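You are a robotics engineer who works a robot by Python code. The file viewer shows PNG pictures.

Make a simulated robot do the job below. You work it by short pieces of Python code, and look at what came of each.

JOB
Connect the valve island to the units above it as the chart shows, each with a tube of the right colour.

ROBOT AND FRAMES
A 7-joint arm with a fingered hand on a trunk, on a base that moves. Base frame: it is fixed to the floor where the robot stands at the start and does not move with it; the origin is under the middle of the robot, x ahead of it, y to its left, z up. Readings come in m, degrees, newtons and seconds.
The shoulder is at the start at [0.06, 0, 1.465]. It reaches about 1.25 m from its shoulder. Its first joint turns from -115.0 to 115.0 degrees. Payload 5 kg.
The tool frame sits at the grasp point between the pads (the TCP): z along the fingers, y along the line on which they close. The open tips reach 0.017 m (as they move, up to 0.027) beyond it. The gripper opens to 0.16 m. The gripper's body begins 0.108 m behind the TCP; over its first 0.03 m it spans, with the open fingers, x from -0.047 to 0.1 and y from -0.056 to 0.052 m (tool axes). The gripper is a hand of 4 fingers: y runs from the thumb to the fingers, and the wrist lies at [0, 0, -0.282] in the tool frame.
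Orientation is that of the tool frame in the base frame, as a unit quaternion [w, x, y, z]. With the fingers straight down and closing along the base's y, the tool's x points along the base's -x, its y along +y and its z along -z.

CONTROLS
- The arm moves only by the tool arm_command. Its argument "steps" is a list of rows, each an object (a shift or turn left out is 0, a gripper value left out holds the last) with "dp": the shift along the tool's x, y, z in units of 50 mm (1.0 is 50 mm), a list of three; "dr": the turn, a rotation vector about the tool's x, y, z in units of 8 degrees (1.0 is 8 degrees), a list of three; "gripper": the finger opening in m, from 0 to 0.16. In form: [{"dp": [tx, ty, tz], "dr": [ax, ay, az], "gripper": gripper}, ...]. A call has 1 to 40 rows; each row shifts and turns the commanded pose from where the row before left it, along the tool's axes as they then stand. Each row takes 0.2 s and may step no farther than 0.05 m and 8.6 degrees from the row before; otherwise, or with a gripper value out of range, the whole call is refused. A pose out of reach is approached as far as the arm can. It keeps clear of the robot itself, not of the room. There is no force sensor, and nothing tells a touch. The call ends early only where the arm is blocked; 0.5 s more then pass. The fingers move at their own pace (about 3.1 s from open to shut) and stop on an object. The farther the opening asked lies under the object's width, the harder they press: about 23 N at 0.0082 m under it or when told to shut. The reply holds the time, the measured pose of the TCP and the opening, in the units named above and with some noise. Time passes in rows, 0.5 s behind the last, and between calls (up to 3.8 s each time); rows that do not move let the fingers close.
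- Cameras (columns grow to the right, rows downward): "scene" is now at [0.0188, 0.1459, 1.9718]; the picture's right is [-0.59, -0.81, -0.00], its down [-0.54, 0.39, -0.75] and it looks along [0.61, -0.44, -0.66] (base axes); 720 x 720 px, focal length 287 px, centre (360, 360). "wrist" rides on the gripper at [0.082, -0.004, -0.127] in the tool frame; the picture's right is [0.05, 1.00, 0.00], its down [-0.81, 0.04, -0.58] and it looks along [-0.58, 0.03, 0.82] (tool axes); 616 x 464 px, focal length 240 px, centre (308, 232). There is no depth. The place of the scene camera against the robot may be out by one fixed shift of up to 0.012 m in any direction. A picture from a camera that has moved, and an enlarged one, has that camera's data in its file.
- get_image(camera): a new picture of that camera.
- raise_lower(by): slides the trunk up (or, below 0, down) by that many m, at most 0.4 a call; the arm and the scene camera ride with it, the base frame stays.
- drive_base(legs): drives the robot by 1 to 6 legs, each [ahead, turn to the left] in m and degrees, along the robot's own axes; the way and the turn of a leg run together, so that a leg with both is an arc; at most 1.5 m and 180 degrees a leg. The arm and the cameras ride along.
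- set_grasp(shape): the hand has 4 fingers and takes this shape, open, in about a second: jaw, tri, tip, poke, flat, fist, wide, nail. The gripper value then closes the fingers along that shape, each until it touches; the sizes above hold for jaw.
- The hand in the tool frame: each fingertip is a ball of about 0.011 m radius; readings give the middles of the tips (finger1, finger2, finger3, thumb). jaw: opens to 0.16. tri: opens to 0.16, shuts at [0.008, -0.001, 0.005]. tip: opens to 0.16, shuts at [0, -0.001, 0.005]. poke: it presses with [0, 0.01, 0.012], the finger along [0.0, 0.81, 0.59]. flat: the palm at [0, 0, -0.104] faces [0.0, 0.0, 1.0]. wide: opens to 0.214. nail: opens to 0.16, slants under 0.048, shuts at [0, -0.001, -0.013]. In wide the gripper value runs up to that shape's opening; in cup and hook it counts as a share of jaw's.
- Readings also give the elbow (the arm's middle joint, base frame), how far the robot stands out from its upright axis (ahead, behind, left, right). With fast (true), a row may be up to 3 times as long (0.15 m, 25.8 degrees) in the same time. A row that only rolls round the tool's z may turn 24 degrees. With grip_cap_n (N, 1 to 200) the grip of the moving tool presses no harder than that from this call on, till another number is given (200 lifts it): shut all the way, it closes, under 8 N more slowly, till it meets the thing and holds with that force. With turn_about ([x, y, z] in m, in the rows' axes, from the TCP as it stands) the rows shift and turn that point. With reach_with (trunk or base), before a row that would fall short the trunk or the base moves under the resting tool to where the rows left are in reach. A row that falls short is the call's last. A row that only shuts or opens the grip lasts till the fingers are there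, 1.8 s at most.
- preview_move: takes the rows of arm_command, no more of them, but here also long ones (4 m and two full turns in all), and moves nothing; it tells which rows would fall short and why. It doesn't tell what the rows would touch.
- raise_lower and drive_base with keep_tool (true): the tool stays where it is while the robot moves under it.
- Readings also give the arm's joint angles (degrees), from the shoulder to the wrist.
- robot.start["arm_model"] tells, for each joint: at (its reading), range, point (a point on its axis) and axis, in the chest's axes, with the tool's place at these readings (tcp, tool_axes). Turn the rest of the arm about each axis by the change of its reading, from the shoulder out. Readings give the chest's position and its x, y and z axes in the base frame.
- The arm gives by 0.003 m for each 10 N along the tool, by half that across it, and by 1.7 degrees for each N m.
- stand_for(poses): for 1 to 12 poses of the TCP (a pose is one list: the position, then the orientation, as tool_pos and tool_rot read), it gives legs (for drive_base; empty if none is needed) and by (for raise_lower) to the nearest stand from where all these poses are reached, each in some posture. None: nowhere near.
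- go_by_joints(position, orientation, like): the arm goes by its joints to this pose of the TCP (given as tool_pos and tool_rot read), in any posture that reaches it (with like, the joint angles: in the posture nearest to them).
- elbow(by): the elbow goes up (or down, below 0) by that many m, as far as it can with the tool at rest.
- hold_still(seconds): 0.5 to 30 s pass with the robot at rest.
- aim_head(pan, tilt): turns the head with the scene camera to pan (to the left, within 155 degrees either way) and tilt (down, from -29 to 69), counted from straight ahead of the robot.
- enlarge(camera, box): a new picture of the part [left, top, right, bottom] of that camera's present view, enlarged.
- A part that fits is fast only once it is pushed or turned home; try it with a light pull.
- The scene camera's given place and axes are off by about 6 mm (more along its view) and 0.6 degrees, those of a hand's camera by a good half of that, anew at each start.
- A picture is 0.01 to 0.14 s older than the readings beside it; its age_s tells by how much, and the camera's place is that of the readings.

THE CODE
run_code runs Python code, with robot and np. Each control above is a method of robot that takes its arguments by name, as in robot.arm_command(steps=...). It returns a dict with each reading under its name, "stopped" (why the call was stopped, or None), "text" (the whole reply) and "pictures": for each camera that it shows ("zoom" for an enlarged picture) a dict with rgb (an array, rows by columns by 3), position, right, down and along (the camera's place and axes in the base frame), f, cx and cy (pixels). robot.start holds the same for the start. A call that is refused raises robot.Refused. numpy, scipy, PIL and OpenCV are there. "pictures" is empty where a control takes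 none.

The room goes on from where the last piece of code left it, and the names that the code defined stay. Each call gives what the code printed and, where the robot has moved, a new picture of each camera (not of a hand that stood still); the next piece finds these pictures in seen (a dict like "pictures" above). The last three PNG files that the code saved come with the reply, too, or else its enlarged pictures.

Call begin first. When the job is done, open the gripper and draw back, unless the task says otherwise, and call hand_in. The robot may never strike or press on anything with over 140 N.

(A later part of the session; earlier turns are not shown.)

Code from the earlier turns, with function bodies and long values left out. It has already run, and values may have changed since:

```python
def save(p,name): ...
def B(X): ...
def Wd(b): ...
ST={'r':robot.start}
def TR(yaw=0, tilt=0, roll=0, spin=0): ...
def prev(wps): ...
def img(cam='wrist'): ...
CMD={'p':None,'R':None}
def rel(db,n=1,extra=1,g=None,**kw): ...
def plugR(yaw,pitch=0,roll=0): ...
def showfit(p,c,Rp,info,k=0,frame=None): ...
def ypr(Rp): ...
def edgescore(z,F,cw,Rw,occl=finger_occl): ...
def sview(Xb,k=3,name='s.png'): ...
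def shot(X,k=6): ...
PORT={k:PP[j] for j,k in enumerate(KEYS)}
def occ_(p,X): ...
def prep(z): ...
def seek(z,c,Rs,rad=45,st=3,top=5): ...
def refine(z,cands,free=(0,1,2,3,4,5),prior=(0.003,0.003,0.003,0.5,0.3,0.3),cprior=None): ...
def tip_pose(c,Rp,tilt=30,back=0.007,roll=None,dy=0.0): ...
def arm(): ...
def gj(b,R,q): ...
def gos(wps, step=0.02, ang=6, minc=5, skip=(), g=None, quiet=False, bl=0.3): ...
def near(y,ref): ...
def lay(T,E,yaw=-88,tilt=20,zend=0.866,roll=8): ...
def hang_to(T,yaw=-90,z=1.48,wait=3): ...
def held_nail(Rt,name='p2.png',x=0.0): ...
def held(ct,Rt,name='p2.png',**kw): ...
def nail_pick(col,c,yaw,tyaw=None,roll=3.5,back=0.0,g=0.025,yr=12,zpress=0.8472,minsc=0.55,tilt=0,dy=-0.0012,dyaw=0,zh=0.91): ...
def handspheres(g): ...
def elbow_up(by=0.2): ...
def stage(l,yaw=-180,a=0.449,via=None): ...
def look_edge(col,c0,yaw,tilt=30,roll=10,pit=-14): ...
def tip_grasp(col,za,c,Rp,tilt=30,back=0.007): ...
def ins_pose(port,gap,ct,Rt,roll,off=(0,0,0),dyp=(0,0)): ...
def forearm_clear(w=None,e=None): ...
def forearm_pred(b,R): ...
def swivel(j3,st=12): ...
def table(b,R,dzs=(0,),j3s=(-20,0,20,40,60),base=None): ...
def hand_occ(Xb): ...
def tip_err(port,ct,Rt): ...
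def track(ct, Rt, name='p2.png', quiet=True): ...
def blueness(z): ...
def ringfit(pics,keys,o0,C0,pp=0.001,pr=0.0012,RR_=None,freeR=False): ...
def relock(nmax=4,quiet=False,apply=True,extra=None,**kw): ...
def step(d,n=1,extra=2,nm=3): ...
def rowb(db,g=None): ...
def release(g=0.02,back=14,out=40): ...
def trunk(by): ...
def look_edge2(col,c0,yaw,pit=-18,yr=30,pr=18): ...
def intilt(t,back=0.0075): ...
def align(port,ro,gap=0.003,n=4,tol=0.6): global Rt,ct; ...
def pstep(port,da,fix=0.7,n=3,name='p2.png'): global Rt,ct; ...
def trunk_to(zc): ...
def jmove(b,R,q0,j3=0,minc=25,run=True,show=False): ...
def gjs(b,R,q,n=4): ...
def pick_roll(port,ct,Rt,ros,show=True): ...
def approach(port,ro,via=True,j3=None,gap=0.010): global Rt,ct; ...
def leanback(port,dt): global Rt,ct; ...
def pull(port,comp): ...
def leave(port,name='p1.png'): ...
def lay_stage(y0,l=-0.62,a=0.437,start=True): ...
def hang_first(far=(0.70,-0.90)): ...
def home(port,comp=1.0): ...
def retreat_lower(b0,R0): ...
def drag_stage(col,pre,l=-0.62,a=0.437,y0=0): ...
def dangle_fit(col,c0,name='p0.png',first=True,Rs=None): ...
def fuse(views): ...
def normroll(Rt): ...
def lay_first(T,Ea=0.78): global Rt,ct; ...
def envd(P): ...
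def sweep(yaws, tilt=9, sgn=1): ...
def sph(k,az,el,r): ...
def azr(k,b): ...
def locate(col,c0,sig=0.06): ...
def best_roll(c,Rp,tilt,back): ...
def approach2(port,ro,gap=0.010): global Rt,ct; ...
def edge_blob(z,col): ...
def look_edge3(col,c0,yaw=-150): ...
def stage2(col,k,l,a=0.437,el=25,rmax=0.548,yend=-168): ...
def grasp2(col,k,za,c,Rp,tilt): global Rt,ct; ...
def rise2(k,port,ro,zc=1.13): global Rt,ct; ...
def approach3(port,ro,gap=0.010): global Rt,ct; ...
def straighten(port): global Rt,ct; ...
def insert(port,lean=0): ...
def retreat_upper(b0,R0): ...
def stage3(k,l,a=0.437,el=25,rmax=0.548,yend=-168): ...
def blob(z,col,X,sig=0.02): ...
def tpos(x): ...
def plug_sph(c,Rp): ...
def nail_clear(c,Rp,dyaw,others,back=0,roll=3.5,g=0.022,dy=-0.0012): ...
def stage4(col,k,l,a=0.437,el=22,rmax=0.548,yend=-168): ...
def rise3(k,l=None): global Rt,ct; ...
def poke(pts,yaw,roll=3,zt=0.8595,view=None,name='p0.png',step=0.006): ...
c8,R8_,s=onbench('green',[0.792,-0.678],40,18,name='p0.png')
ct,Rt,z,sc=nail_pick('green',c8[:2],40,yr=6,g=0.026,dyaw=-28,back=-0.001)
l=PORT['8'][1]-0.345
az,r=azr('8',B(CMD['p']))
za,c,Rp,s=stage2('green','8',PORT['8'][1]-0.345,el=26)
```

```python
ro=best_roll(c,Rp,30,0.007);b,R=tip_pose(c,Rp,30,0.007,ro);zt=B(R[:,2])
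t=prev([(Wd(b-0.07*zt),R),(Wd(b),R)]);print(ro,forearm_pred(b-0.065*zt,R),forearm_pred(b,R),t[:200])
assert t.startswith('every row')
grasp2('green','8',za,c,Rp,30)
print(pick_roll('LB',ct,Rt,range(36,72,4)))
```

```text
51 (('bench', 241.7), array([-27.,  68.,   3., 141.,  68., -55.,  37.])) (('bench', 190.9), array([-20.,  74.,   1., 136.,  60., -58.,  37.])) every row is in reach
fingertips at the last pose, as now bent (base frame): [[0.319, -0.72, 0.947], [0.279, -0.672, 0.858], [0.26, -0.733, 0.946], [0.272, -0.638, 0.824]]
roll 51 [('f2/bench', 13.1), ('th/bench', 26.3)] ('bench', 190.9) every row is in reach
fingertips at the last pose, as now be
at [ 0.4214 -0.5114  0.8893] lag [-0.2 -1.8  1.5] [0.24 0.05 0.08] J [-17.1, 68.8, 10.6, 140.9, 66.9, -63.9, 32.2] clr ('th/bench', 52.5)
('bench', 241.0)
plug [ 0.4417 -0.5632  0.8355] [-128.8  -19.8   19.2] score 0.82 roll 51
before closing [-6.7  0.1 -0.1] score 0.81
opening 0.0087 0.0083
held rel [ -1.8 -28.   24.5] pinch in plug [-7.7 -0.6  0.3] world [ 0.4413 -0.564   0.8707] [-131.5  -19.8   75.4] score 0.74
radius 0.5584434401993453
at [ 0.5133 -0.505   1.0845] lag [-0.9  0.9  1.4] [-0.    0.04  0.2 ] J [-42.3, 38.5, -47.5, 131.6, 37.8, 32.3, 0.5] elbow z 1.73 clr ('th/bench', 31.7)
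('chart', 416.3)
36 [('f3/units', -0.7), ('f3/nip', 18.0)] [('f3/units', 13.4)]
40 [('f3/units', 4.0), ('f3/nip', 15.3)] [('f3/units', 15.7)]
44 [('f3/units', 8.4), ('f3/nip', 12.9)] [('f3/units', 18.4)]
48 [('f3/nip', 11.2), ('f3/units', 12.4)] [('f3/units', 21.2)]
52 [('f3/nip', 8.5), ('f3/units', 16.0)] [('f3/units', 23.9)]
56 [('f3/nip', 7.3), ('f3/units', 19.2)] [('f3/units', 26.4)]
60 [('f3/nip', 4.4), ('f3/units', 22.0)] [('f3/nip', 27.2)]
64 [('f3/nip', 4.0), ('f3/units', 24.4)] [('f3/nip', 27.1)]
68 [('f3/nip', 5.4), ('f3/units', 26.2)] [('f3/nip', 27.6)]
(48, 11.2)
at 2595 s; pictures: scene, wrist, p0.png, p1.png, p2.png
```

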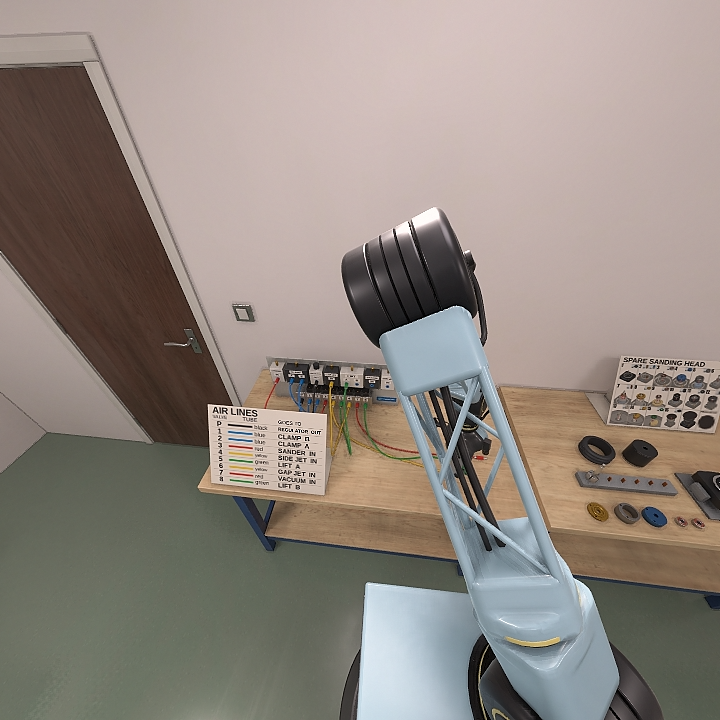

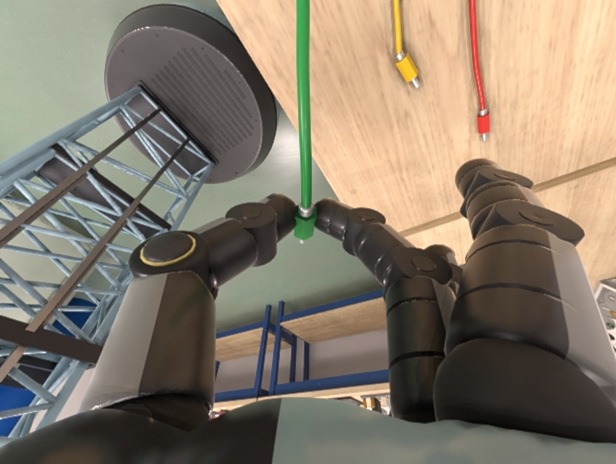

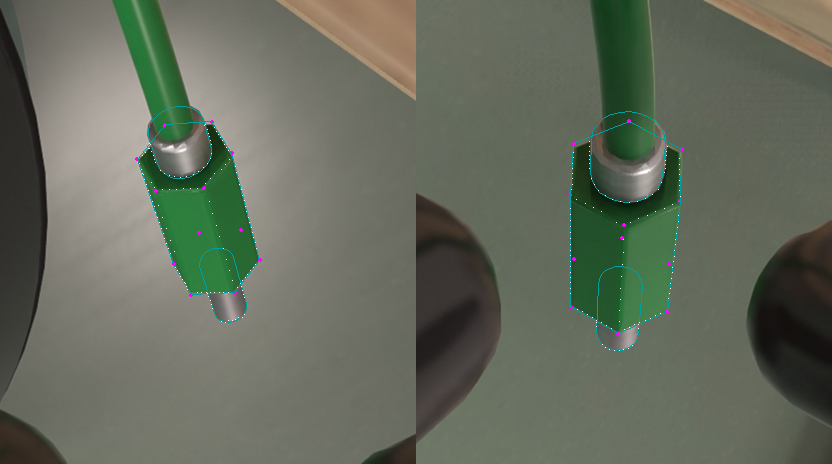

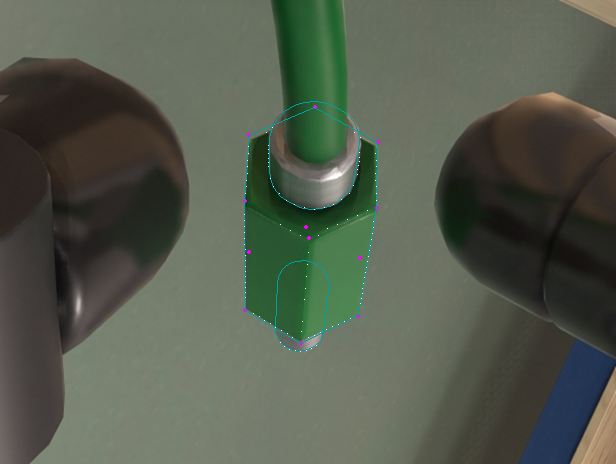

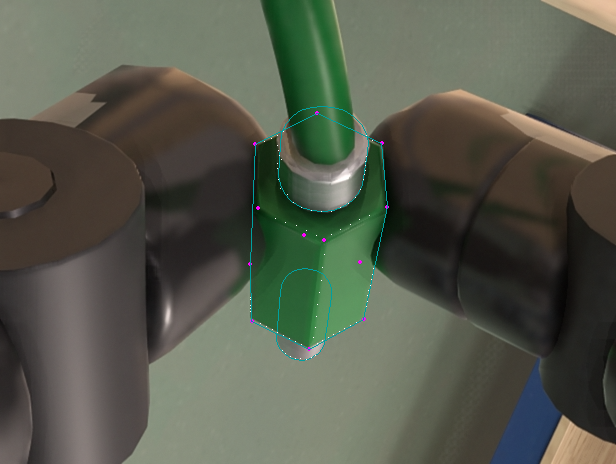

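```python
rise3('8',-0.17)
RO=48;port='LB'
b,R=ins_pose(port,0.01,ct,Rt,RO)
gos([(np.array([0.80,b[1]-0.06,1.21]),R)],step=0.012,ang=4,minc=15);print(forearm_clear(),forearm_pred(b,R))
```

```text
at [ 0.785 -0.25   1.25 ] lag [-0.1  0.4 -0.5] [-0.09 -0.18  0.46] J [-45.9, 30.6, -28.9, 106.1, -6.5, 21.1, -50.1] elbow z 1.77 clr ('f1/nip', 169.3)
held rel [ -2.  -25.3  23.3] pinch in plug [-7.3 -0.6  0.4] world [ 0.7943 -0.252   1.2455] [-11.7   4.7  24.3] score 0.72
trunk None chest z 1.131 lag [-0.2  0.5  0.1]
J [-48.1, 18.7, -31.7, 91.6, -7.0, 46.6, -55.6] elbow [ 0.2109 -0.3567  1.5918]
J [-23.1, 16.6, 0.1, 91.6, -21.9, 48.5, -44.8] elbow [ 0.2326 -0.4126  1.5964]
(array([ 0.1,  0. , -0.5]), array([0.05, 0.2 , 0.24])) ('chart', 358.6)
at [ 0.8    -0.2116  1.21  ] lag [-0.9 -0.8  1.5] [0.02 0.17 0.04] J [20.2, 22.1, 34.3, 102.8, 53.3, 31.4, -111.7] elbow z 1.58 clr ('th/nip', 133.4)
('nip', 354.1) (('units', 175.8), array([  21.,   47.,   46.,  101.,   53.,   10., -126.]))
at 2613 s; pictures: scene, wrist, p2.png, s0.png
```

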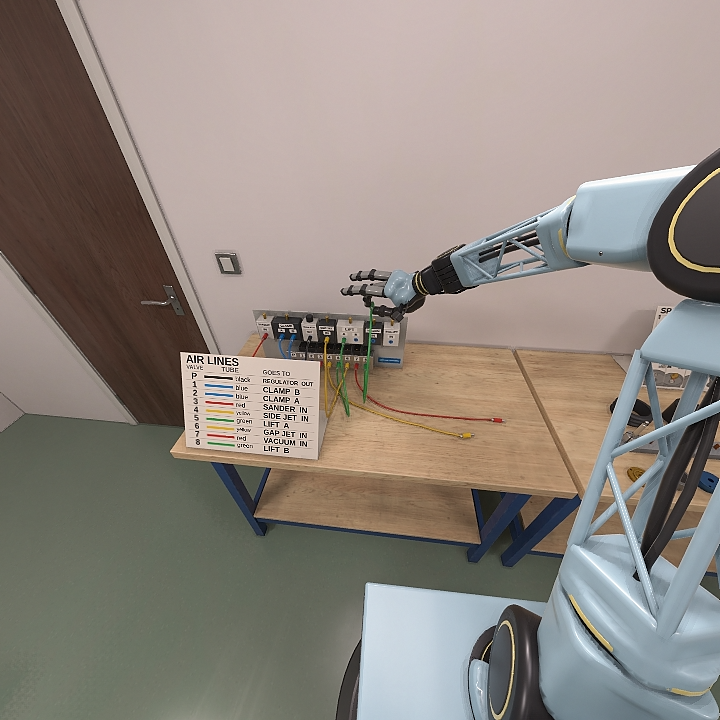

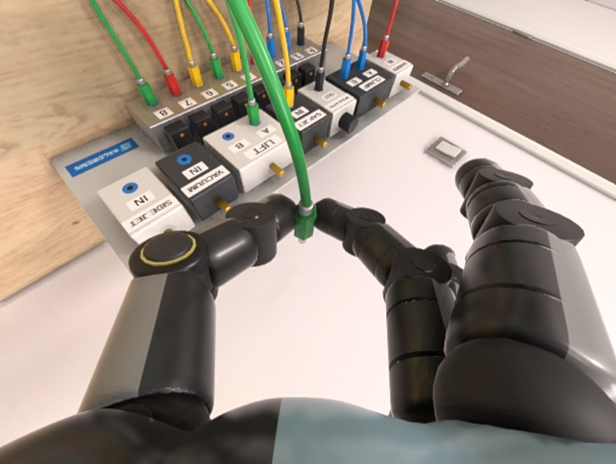

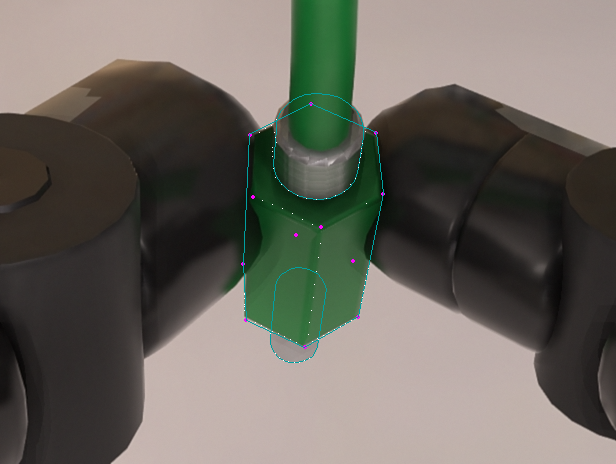

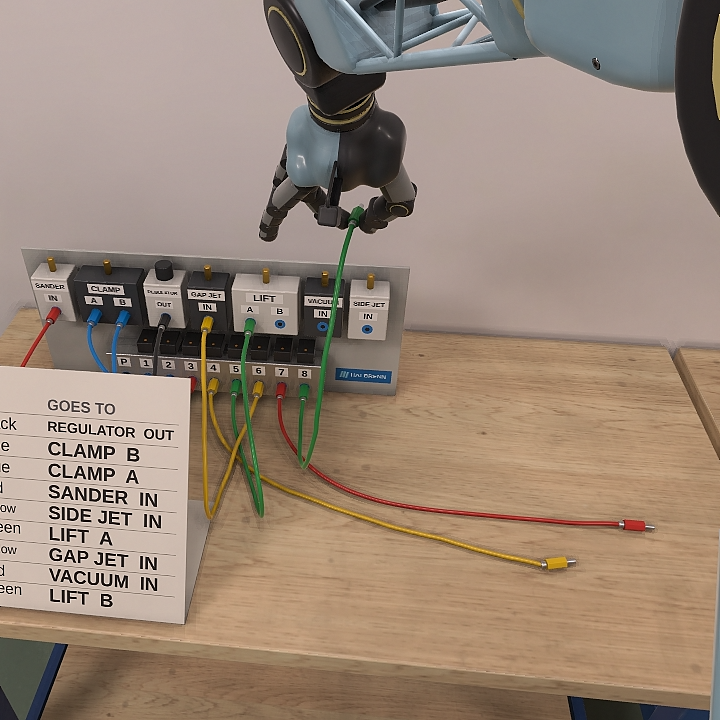

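```python
approach3(port,RO);ok=align(port,RO,n=4,tol=0.8);print(ok)
z=sview([0.82,-0.14,1.03],5,'s0.png')
```

```text
(('nip', 232.5), array([  17.,   36.,   38.,  101.,   56.,   20., -121.]))
at [ 0.835  -0.1617  1.09  ] lag [ 1.4  0.8 -0.8] [-0.15  0.05  0.16] J [16.6, 36.0, 37.3, 100.9, 55.6, 20.0, -120.4] elbow z 1.51 clr ('th/units', 43.9)
rings {'LB': 47, 'LA': 30, 'SIDE': 60, 'GAP': 0, 'REG': 28, 'CB': 7, '7': 26, '8': 32, '6': 23, '5': 20} hand off by [-0.2 -1.4 -0.3] [-0.17 -0.04 -0.01] dR 0.01
held rel [ -1.6 -24.7  24.6] pinch in plug [-6.7 -0.3  0.3] world [ 0.8437 -0.1594  1.0856] [ 0.4 -0.  72.3] score 0.74
('nip', 232.5) (('units', 174.2), array([  19.,   45.,   43.,  101.,   57.,   12., -128.]))
at [ 0.848  -0.1513  1.0176] lag [ 0.4  2.2 -0.3] [0.14 0.08 0.03] J [18.6, 45.2, 42.4, 100.4, 58.3, 12.7, -128.9] clr ('f3/units', 18.0)
align LB dev [-0.1  0.8  0.3] tip [-10.08   0.74   0.25] [-0.2 -0. ] rel [ -1.7 -24.5  25.4] sc 0.78 ('units', 173.9)
align LB dev [0.7 0.6 0.3] tip [-2.51  0.59  0.37] [-0.1 -0.2] rel [ -1.7 -24.6  23.9] sc 0.78 ('units', 168.0)
True
at 2621 s; pictures: scene, wrist, p2.png, s0.png
```

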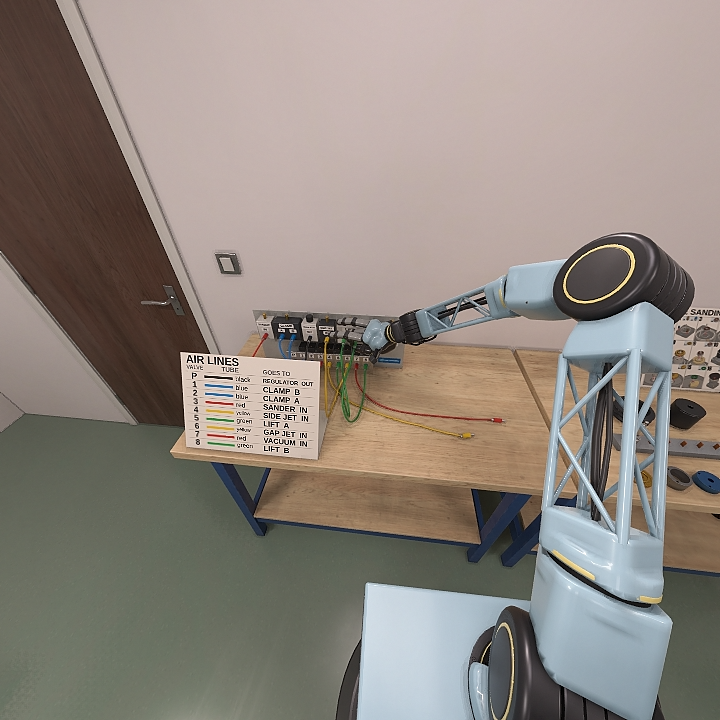

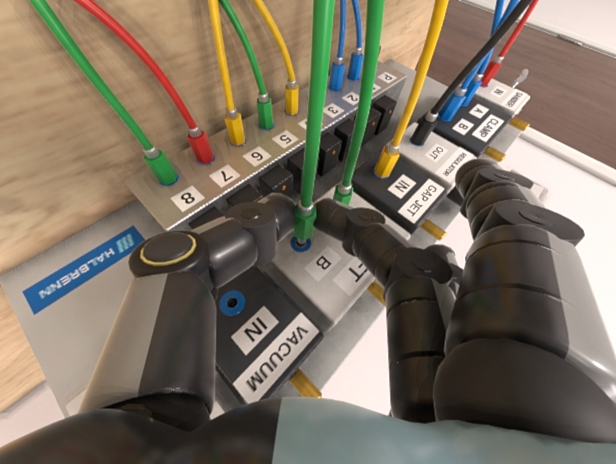

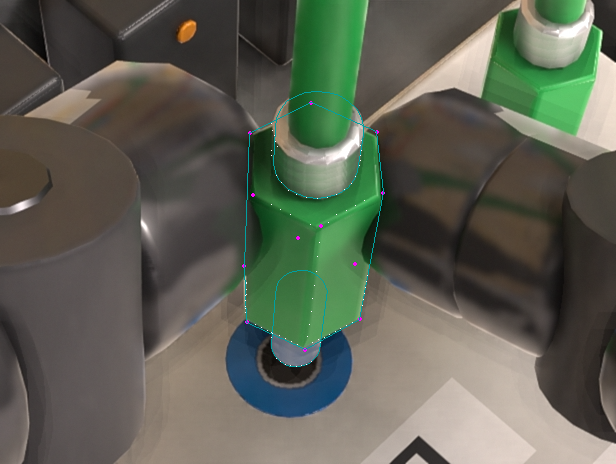

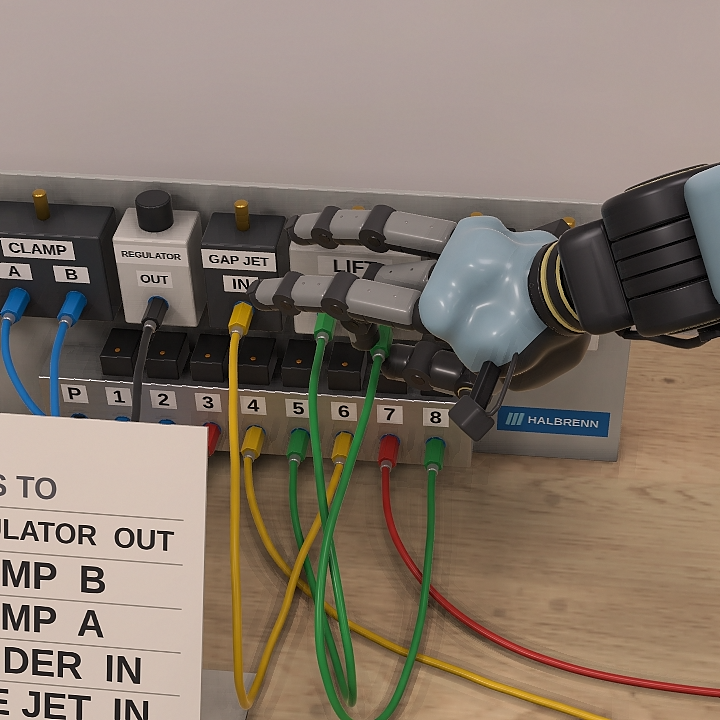

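```python
insert('LB');print(ST['r']['joint angles'])
```

```text
push 6.7 dev [-0.4  0.  -0.1] tip [ 3.64  0.27 -0.21] [ 0.3 -0.6] rel [ -1.7 -25.1  23.7] pinch [-6.3 -0.4  0.1] sc 0.77 op 0.0084
push 5.5 dev [-1.4  0.3 -0. ] tip [ 7.37  0.09 -0.32] [-0.2 -0.9] rel [ -2.4 -25.   24.1] pinch [-6.  -0.4 -0.1] sc 0.72 op 0.0084
push 3.0 dev [-1.3 -0.1 -0.3] tip [ 8.75 -0.01 -0.32] [ 0.2 -0.7] rel [ -2.  -25.1  24.4] pinch [-5.7 -0.5 -0.2] sc 0.72 op 0.0084
push 3.0 dev [-1.5 -0.1 -0.2] tip [ 9.83 -0.06 -0.26] [ 0.4 -0.4] rel [ -1.7 -24.9  24.6] pinch [-5.3 -0.5 -0.3] sc 0.71 op 0.0084
push 3.0 dev [0.1 0.  0.1] tip [12.71 -0.06 -0.22] [ 0.5 -0.7] rel [ -1.8 -25.3  24.7] pinch [-5.  -0.5 -0.4] sc 0.70 op 0.0085
push 2.0 dev [-0.6 -0.   0.2] tip [14.42 -1.37  0.88] [-1.4  0.5] rel [ -2.2 -22.9  24.2] pinch [-5.4 -0.6 -0.7] sc 0.67 op 0.0085
push 2.0 dev [-1.6  0.4 -0.2] tip [14.79 -1.65  1.17] [-2.7  1.4] rel [ -2.4 -21.2  25. ] pinch [-5.5 -0.6 -0.6] sc 0.67 op 0.0084
home True click True compression 6.6 [-0.0299, 0.0952, 0.005] [('th/units', 4.6), ('f2/units', 5.7)]
push -6.6 dev [ 5.8 -0.2  0. ] tip [14.48 -1.77  1.36] [-2.5  1.6] rel [ -2.  -21.7  25.2] pinch [-5.9 -0.6 -0.6] sc 0.66 op 0.0082
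push -3.0 dev [ 2.2 -0.8 -0.2] tip [13.71 -1.74  1.47] [-1.1  1.5] rel [ -1.  -23.   26.3] pinch [-5.9 -1.  -0.7] sc 0.69 op 0.0083
pull: hand moved 1.6 of 9.6
LATCHED LB
[16.1, 46.0, 39.2, 96.5, 55.8, 15.1, -125.8]
at 2631 s; pictures: scene, wrist, p1.png, p2.png
```

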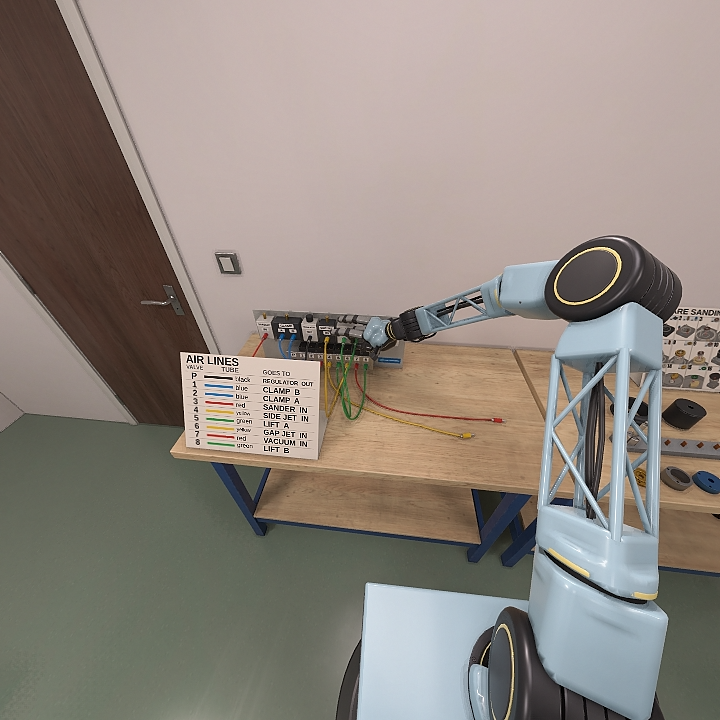

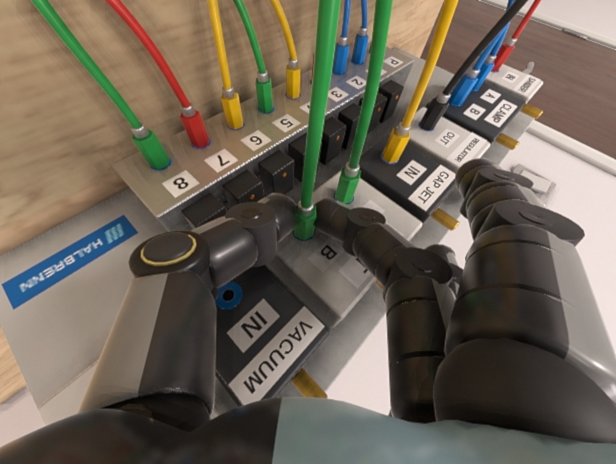

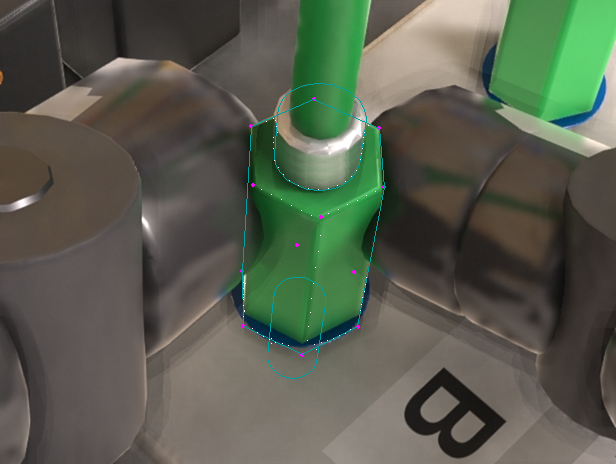

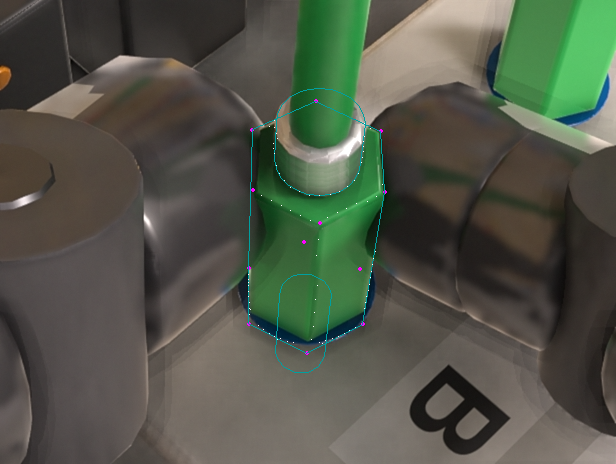

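```python
b0,R0=leave('LB')
def depth(port,name=None,k=6):
    # how far the sleeve's centre stands from the port's face, plug taken as coaxial with the port
    c0=PORT[port]-[0.012,0,0];z=shot(c0,k);best=None
    for d in np.arange(0.009,0.0185,0.001):
        for ro in range(-30,30,6):
            s=edgescore(z,(prep(z),z['_F'])[1],PORT[port]-[d,0,0],plugR(0,0,ro),occ_)
            if best is None or s>best[0]: best=(s,d,ro)
    s,c,Rp,info=refine(z,seek(z,PORT[port]-[best[1],0,0],[plugR(0,0,r) for r in range(-30,30,6)],rad=15),prior=(0.002,0.0003,0.0003,0.5,0.01,0.01))
    im=showfit(z,c,Rp,info)
    if name: im.save(name)
    return round(best[0],2),round(best[1]*1000,1),round(float(s),2),np.round((c-PORT[port])*1000,1),ypr(Rp)
for p in ('LB','LA','GAP'): print(p,depth(p,'p2.png' if p=='LB' else 'p0.png' if p=='LA' else None))
```

```text
[[0.0301, 0.1215, -0.0129], [-0.0008, 0.0194, 0.0075], [-0.0296, 0.1236, -0.0156], [0.0, -0.0233, 0.004]] (array([-3. ,  0.7,  0.2]), array([-0.11,  0.15,  0.12]))
rings {'LB': 36, 'LA': 37, 'VAC': 3, 'GAP': 8, 'REG': 17, 'CB': 6, '8': 30, '7': 26, '6': 9} hand off by [-2.2 -0.6  0.1] [-0.    0.03  0.17] dR 0.00
LB (np.float32(0.77), np.float64(13.0), 0.8, array([-13.2,  -0.1,  -0.1]), array([ 0.2,  0.4, 16.6]))
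LA (np.float32(0.77), np.float64(13.0), 0.77, array([-12.3,  -0.6,   0.2]), array([-0.6,  0.9, 29.5]))
GAP (np.float32(0.72), np.float64(13.0), 0.72, array([-13.2,  -0.3,   0.3]), array([ 0.1, -0.2, 26.5]))
at 2633 s; pictures: scene, wrist, p1.png, p2.png, p0.png
```

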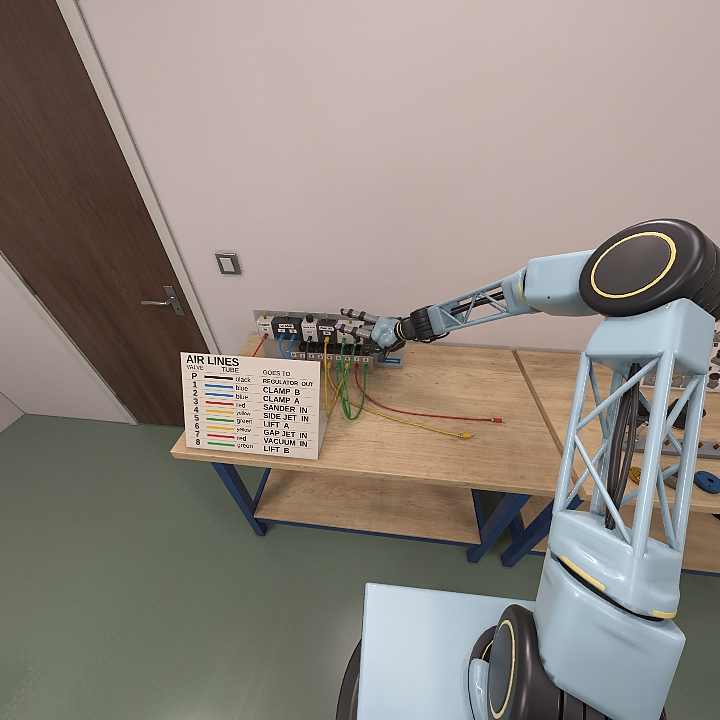

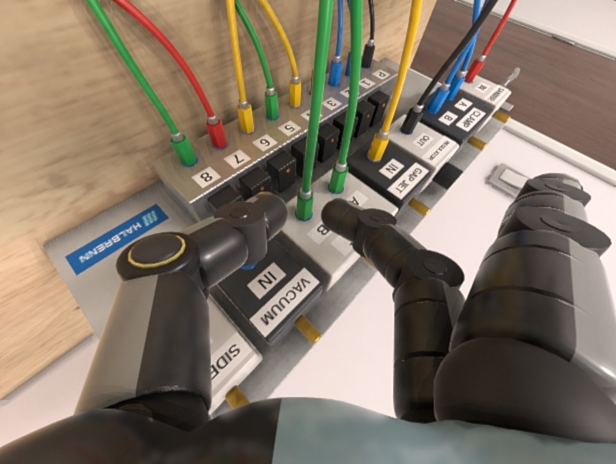

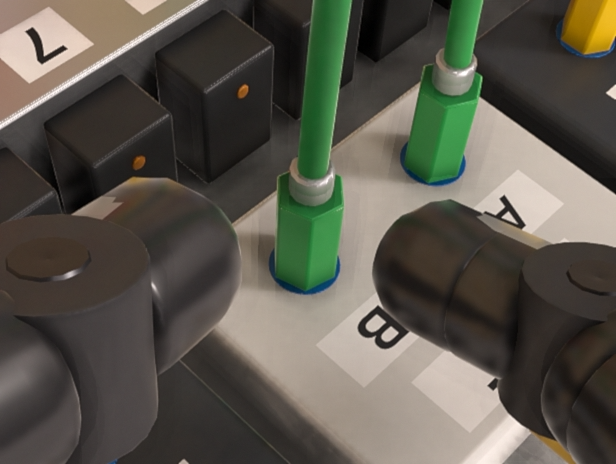

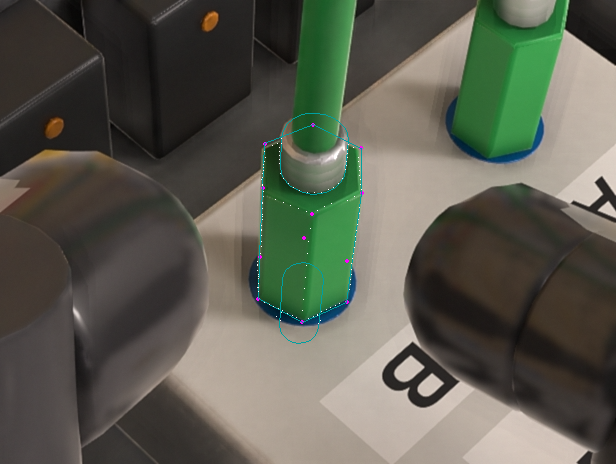

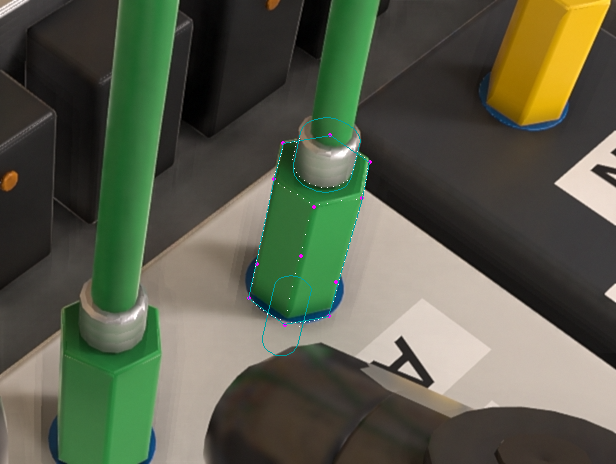

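```python
retreat_upper(b0,R0)
save(img('wrist'),'w0.png')
gos([(np.array([0.72,-0.56,1.08]),TR(-45,0,3.5)),(np.array([0.701,-0.65,0.95]),TR(-91,0,3.5))])
ct,Rt,z,sc=nail_pick('red',[0.701,-0.65],-91,yr=12,g=0.024)
rel([0,0,0.008],n=1)
sweep([-85,-100,-115])
```

```text
trunk None chest z 1.359 lag [ 0.2  1.4 -1.2]
J [4.9, 34.4, 11.9, 100.3, -9.4, 46.4, -77.7] elbow [ 0.3838 -0.4995  1.7458]
at [ 0.701 -0.65   0.95 ] lag [ 0.7  1.6 -0.5] [-0.2  -0.05 -0.14] J [10.3, 51.5, -6.6, 105.7, 16.9, 20.2, -27.8] elbow z 1.64 clr ('th/bench', 84.7)
plug [ 0.7013 -0.6482  0.855 ] -90.7 score 0.84
plug [ 0.7012 -0.6485  0.855 ] -90.8 score 0.84
down lag [0.8 0.3 3.6] opening 0.0085 0.0047
held rel [-0.1  2.8 -4.3] pinch in plug [-1.8  2.  -6.8] world [ 0.7001 -0.65    0.8807] [-91.1   2.8  -0.8] score 0.63
at 2663 s; pictures: scene, wrist, p0.png, p2.png, p1.png
```

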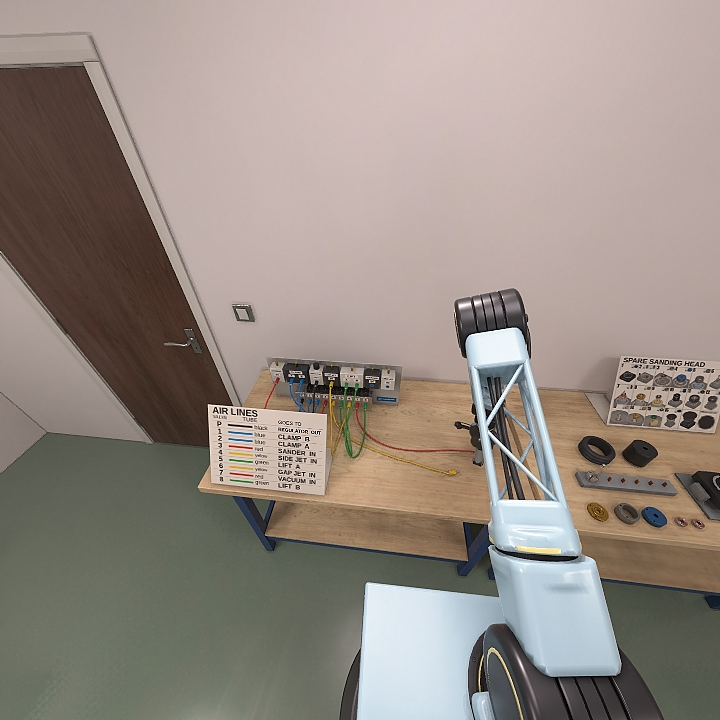

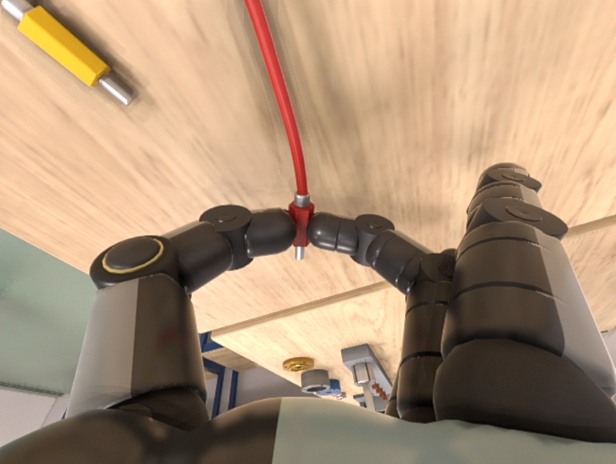

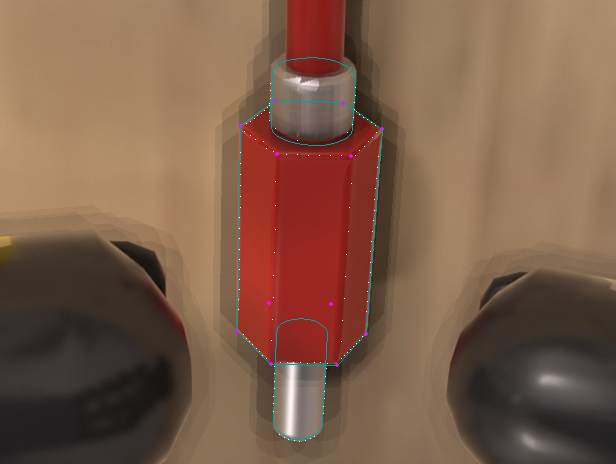

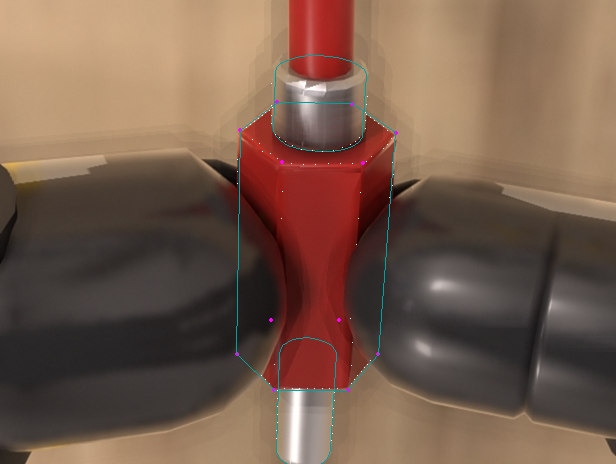

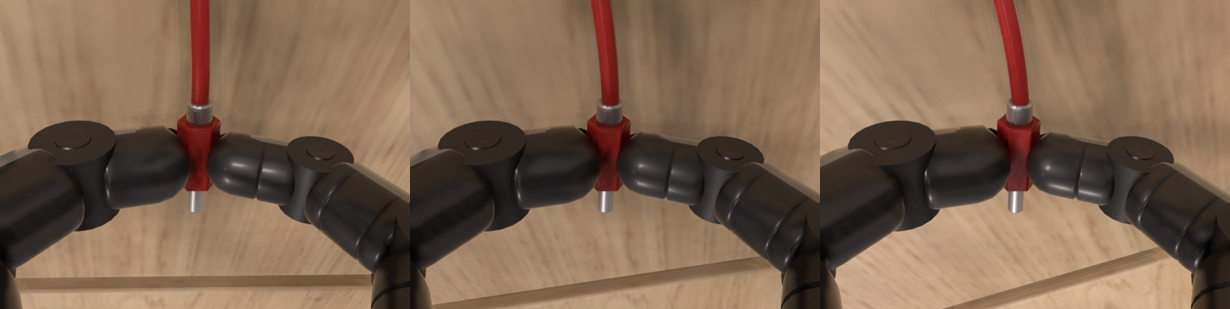

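```python
az,r=azr('7',B(CMD['p']));print(az,r)
gos([(sph('7',az,6,0.538),TR(-108,12,3)),(sph('7',az,11,0.545),TR(-108,15,3))],step=0.012,ang=4)
za,c,Rp,s=stage2('red','7',PORT['7'][1]-0.345,el=22)
print(ST['r']['joint angles'])
```

```text
71.4946885997118 0.5256120013406663
at [ 0.6917 -0.6562  0.9974] lag [-0.4  1.7 -0.3] [ 0.1   0.24 -0.12] J [-15.3, 53.3, -32.4, 106.3, 22.3, 27.8, -6.2] elbow z 1.63 clr ('f1/bench', 42.6)
az 71.46628253059234 39.10260807418646 r 0.5445342185358678 0.5481467661757412
at [ 0.437  -0.4939  0.858 ] lag [-0.7  2.  -1.4] [ 0.21 -0.16 -0.17] J [5.7, 59.3, 12.1, 138.1, 50.6, -28.9, 32.3] elbow z 1.58 clr ('f1/bench', 21.6)
rough [ 0.4385 -0.5201  0.8365]
triangulated [ 0.4366 -0.5214  0.8319]
  view [ 0.4375 -0.5204  0.8282] [-131.8  -24.3   19.9] score 0.85
pose [ 0.4375 -0.5204  0.8282] [-131.8  -24.3   19.9]
[1.4, 47.3, 5.6, 143.7, 47.5, -19.5, 14.5]
at 2687 s; pictures: scene, wrist, p1.png, p0.png
```

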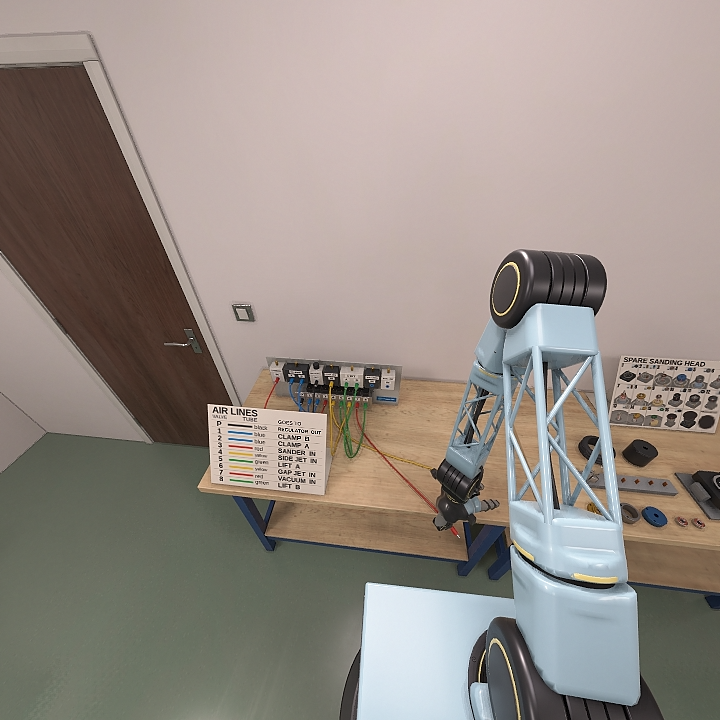

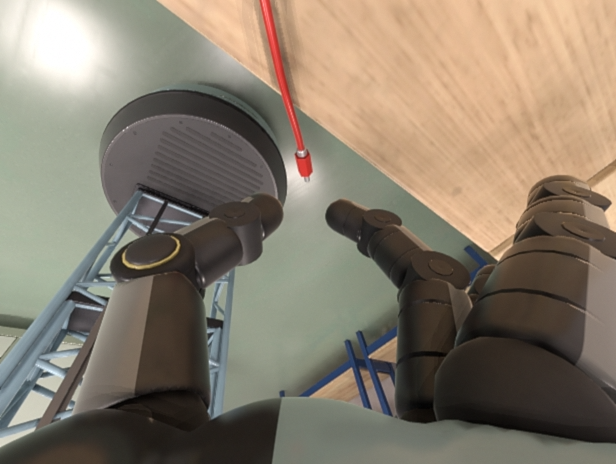

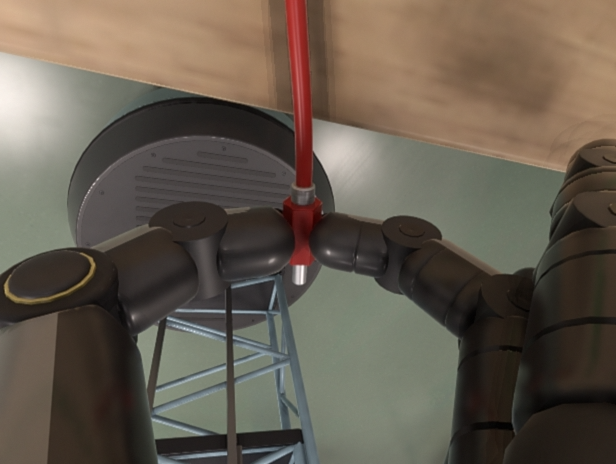

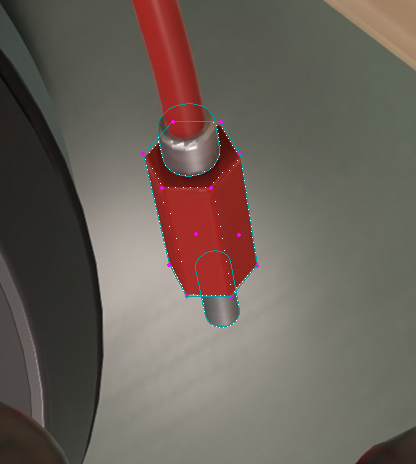

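```python
ro=best_roll(c,Rp,30,0.007);b,R=tip_pose(c,Rp,30,0.007,ro);zt=B(R[:,2])
t=prev([(Wd(b-0.07*zt),R),(Wd(b),R)]);print(ro,forearm_pred(b-0.065*zt,R),forearm_pred(b,R),t[:200])
assert t.startswith('every row')
grasp2('red','7',za,c,Rp,30)
print(pick_roll('VAC',ct,Rt,range(36,72,4)))
```

```text
51 (('bench', 239.9), array([-27.,  68.,   8., 139.,  72., -56.,  38.])) (('bench', 188.5), array([-21.,  74.,   5., 135.,  64., -58.,  39.])) every row is in reach
fingertips at the last pose, as now bent (base frame): [[0.318, -0.687, 0.936], [0.284, -0.635, 0.847], [0.259, -0.697, 0.932], [0.281, -0.599, 0.814]]
roll 51 [('f2/bench', 17.0), ('th/bench', 29.3)] ('bench', 188.5) every row is in reach
fingertips at the last pose, as now be
at [ 0.4171 -0.4729  0.8812] lag [-1.2 -1.   0.5] [0.09 0.24 0.1 ] J [-22.9, 68.7, 10.9, 138.5, 71.8, -60.1, 36.7] clr ('th/bench', 53.1)
('bench', 239.6)
plug [ 0.4388 -0.5215  0.8281] [-131.9  -23.9   18.2] score 0.84 roll 51
before closing [-7.2  0.6 -0.9] score 0.82
opening 0.0101 0.0099
held rel [ -1.8 -28.9  24.9] pinch in plug [-8.1 -2.4 -0.7] world [ 0.4372 -0.5228  0.8649] [-133.9  -24.5   76. ] score 0.76
radius 0.5574762159093131
at [ 0.51   -0.4652  1.0845] lag [ 0.6  1.4 -1.9] [ 0.24 -0.2  -0.16] J [-47.1, 38.8, -47.8, 131.5, 39.1, 33.6, 7.4] elbow z 1.73 clr ('th/bench', 30.8)
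('chart', 387.4)
36 [('f3/nip', 2.9), ('f3/units', 8.4)] [('f3/units', 21.5)]
40 [('f3/nip', 4.7), ('f3/units', 13.6)] [('f3/units', 24.8)]
44 [('f3/nip', 8.9), ('f3/units', 18.3)] [('f3/units', 28.2)]
48 [('f3/nip', 14.7), ('f3/units', 22.6)] [('f3/units', 31.5)]
52 [('f3/nip', 21.3), ('f3/units', 26.5)] [('th/units', 34.3)]
56 [('f3/nip', 24.1), ('f3/units', 29.9)] [('th/units', 34.3)]
60 [('f3/nip', 22.6), ('f3/units', 32.8)] [('th/units', 34.3)]
64 [('f3/nip', 21.4), ('f2/nip', 34.9)] [('th/units', 34.3)]
68 [('f3/nip', 20.2), ('f3/units', 34.7)] [('th/units', 34.3)]
(56, 24.1)
at 2699 s; pictures: scene, wrist, p0.png, p1.png, p2.png
```

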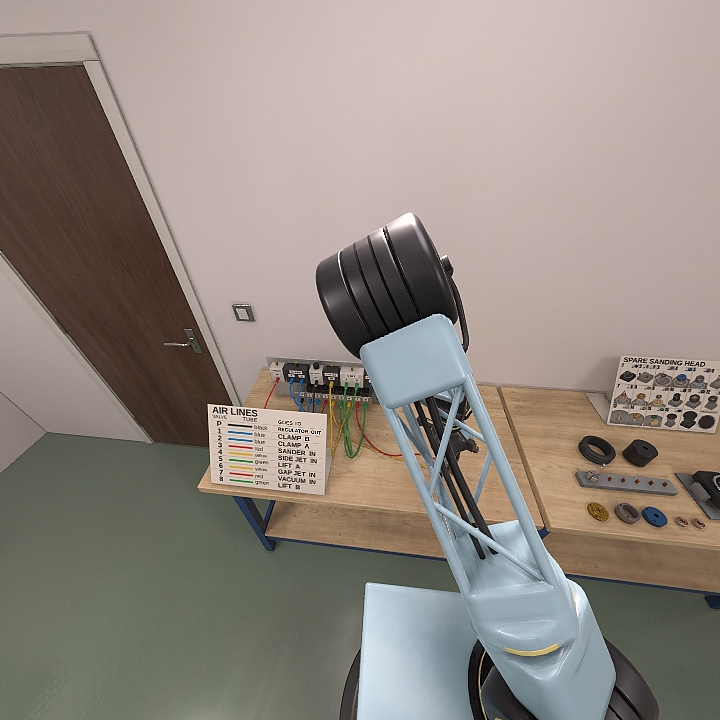

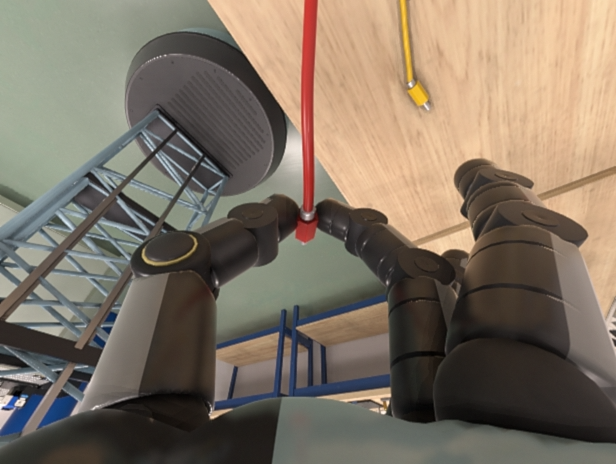

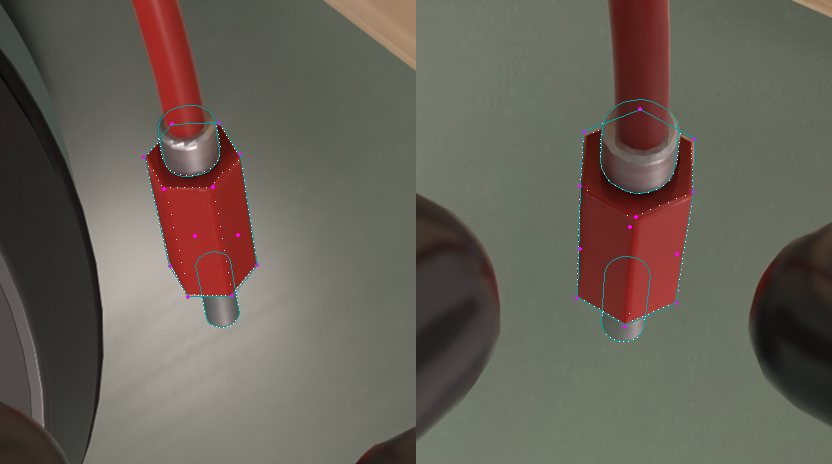

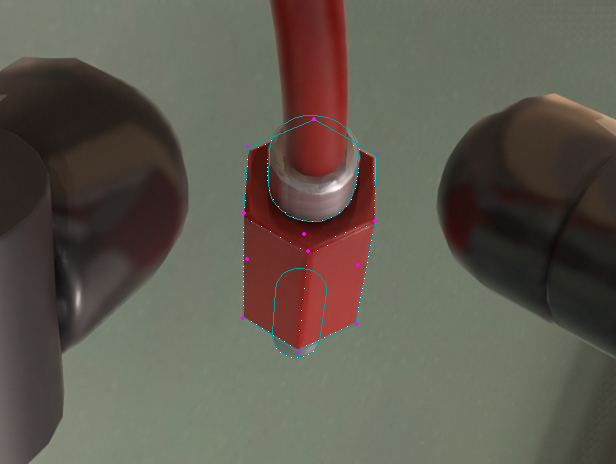

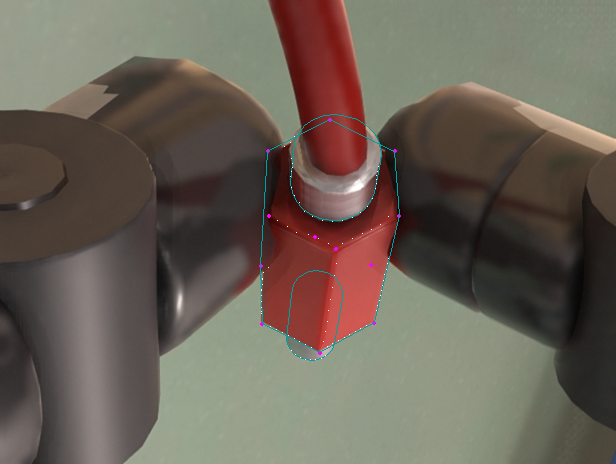

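```python
rise3('7',-0.19)
print(pick_roll('VAC',ct,Rt,range(40,60,4)))
RO=50;port='VAC'
b,R=ins_pose(port,0.01,ct,Rt,RO)
gos([(np.array([0.80,b[1]-0.06,1.21]),R)],step=0.012,ang=4,minc=15);print(forearm_clear(),forearm_pred(b,R))
```

```text
at [ 0.785 -0.27   1.25 ] lag [ 1.1  1.7 -0.3] [-0.12  0.01  0.07] J [-43.5, 29.8, -28.0, 106.8, -6.6, 20.7, -51.5] elbow z 1.77 clr ('f1/nip', 169.6)
held rel [ -1.7 -26.   24.6] pinch in plug [-7.7 -2.2 -0.7] world [ 0.7951 -0.2708  1.2472] [-11.5   4.   25.4] score 0.77
trunk None chest z 1.132 lag [0.4 1.5 0.1]
J [-46.2, 17.7, -30.9, 92.7, -7.4, 45.7, -56.5] elbow [ 0.2118 -0.3604  1.5936]
J [-22.1, 15.7, -0.5, 92.9, -21.3, 47.5, -46.2] elbow [ 0.2285 -0.4183  1.6009]
(array([-0.3,  0.9,  0.6]), array([ 0.02, -0.1 ,  0.08])) ('chart', 366.3)
40 [('f3/nip', 3.0), ('f3/units', 13.0)] [('f3/units', 23.3)]
44 [('f3/nip', 7.2), ('f3/units', 17.8)] [('f3/units', 26.8)]
48 [('f3/nip', 13.2), ('f3/units', 22.1)] [('f3/units', 30.2)]
52 [('f3/nip', 19.9), ('f3/units', 26.1)] [('f3/units', 33.4)]
56 [('f3/nip', 22.4), ('f3/units', 29.5)] [('th/units', 33.8)]
(56, 22.4)
at [ 0.8    -0.2742  1.21  ] lag [-0.4 -0.   0.7] [ 0.2   0.17 -0.15] J [22.8, 20.7, 29.3, 104.7, 60.9, 37.4, -120.5] elbow z 1.59 clr ('th/nip', 132.9)
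('units', 374.2) (('units', 196.6), array([  21.,   43.,   37.,  104.,   75.,   20., -147.]))
at 2718 s; pictures: scene, wrist, p2.png, s0.png
```

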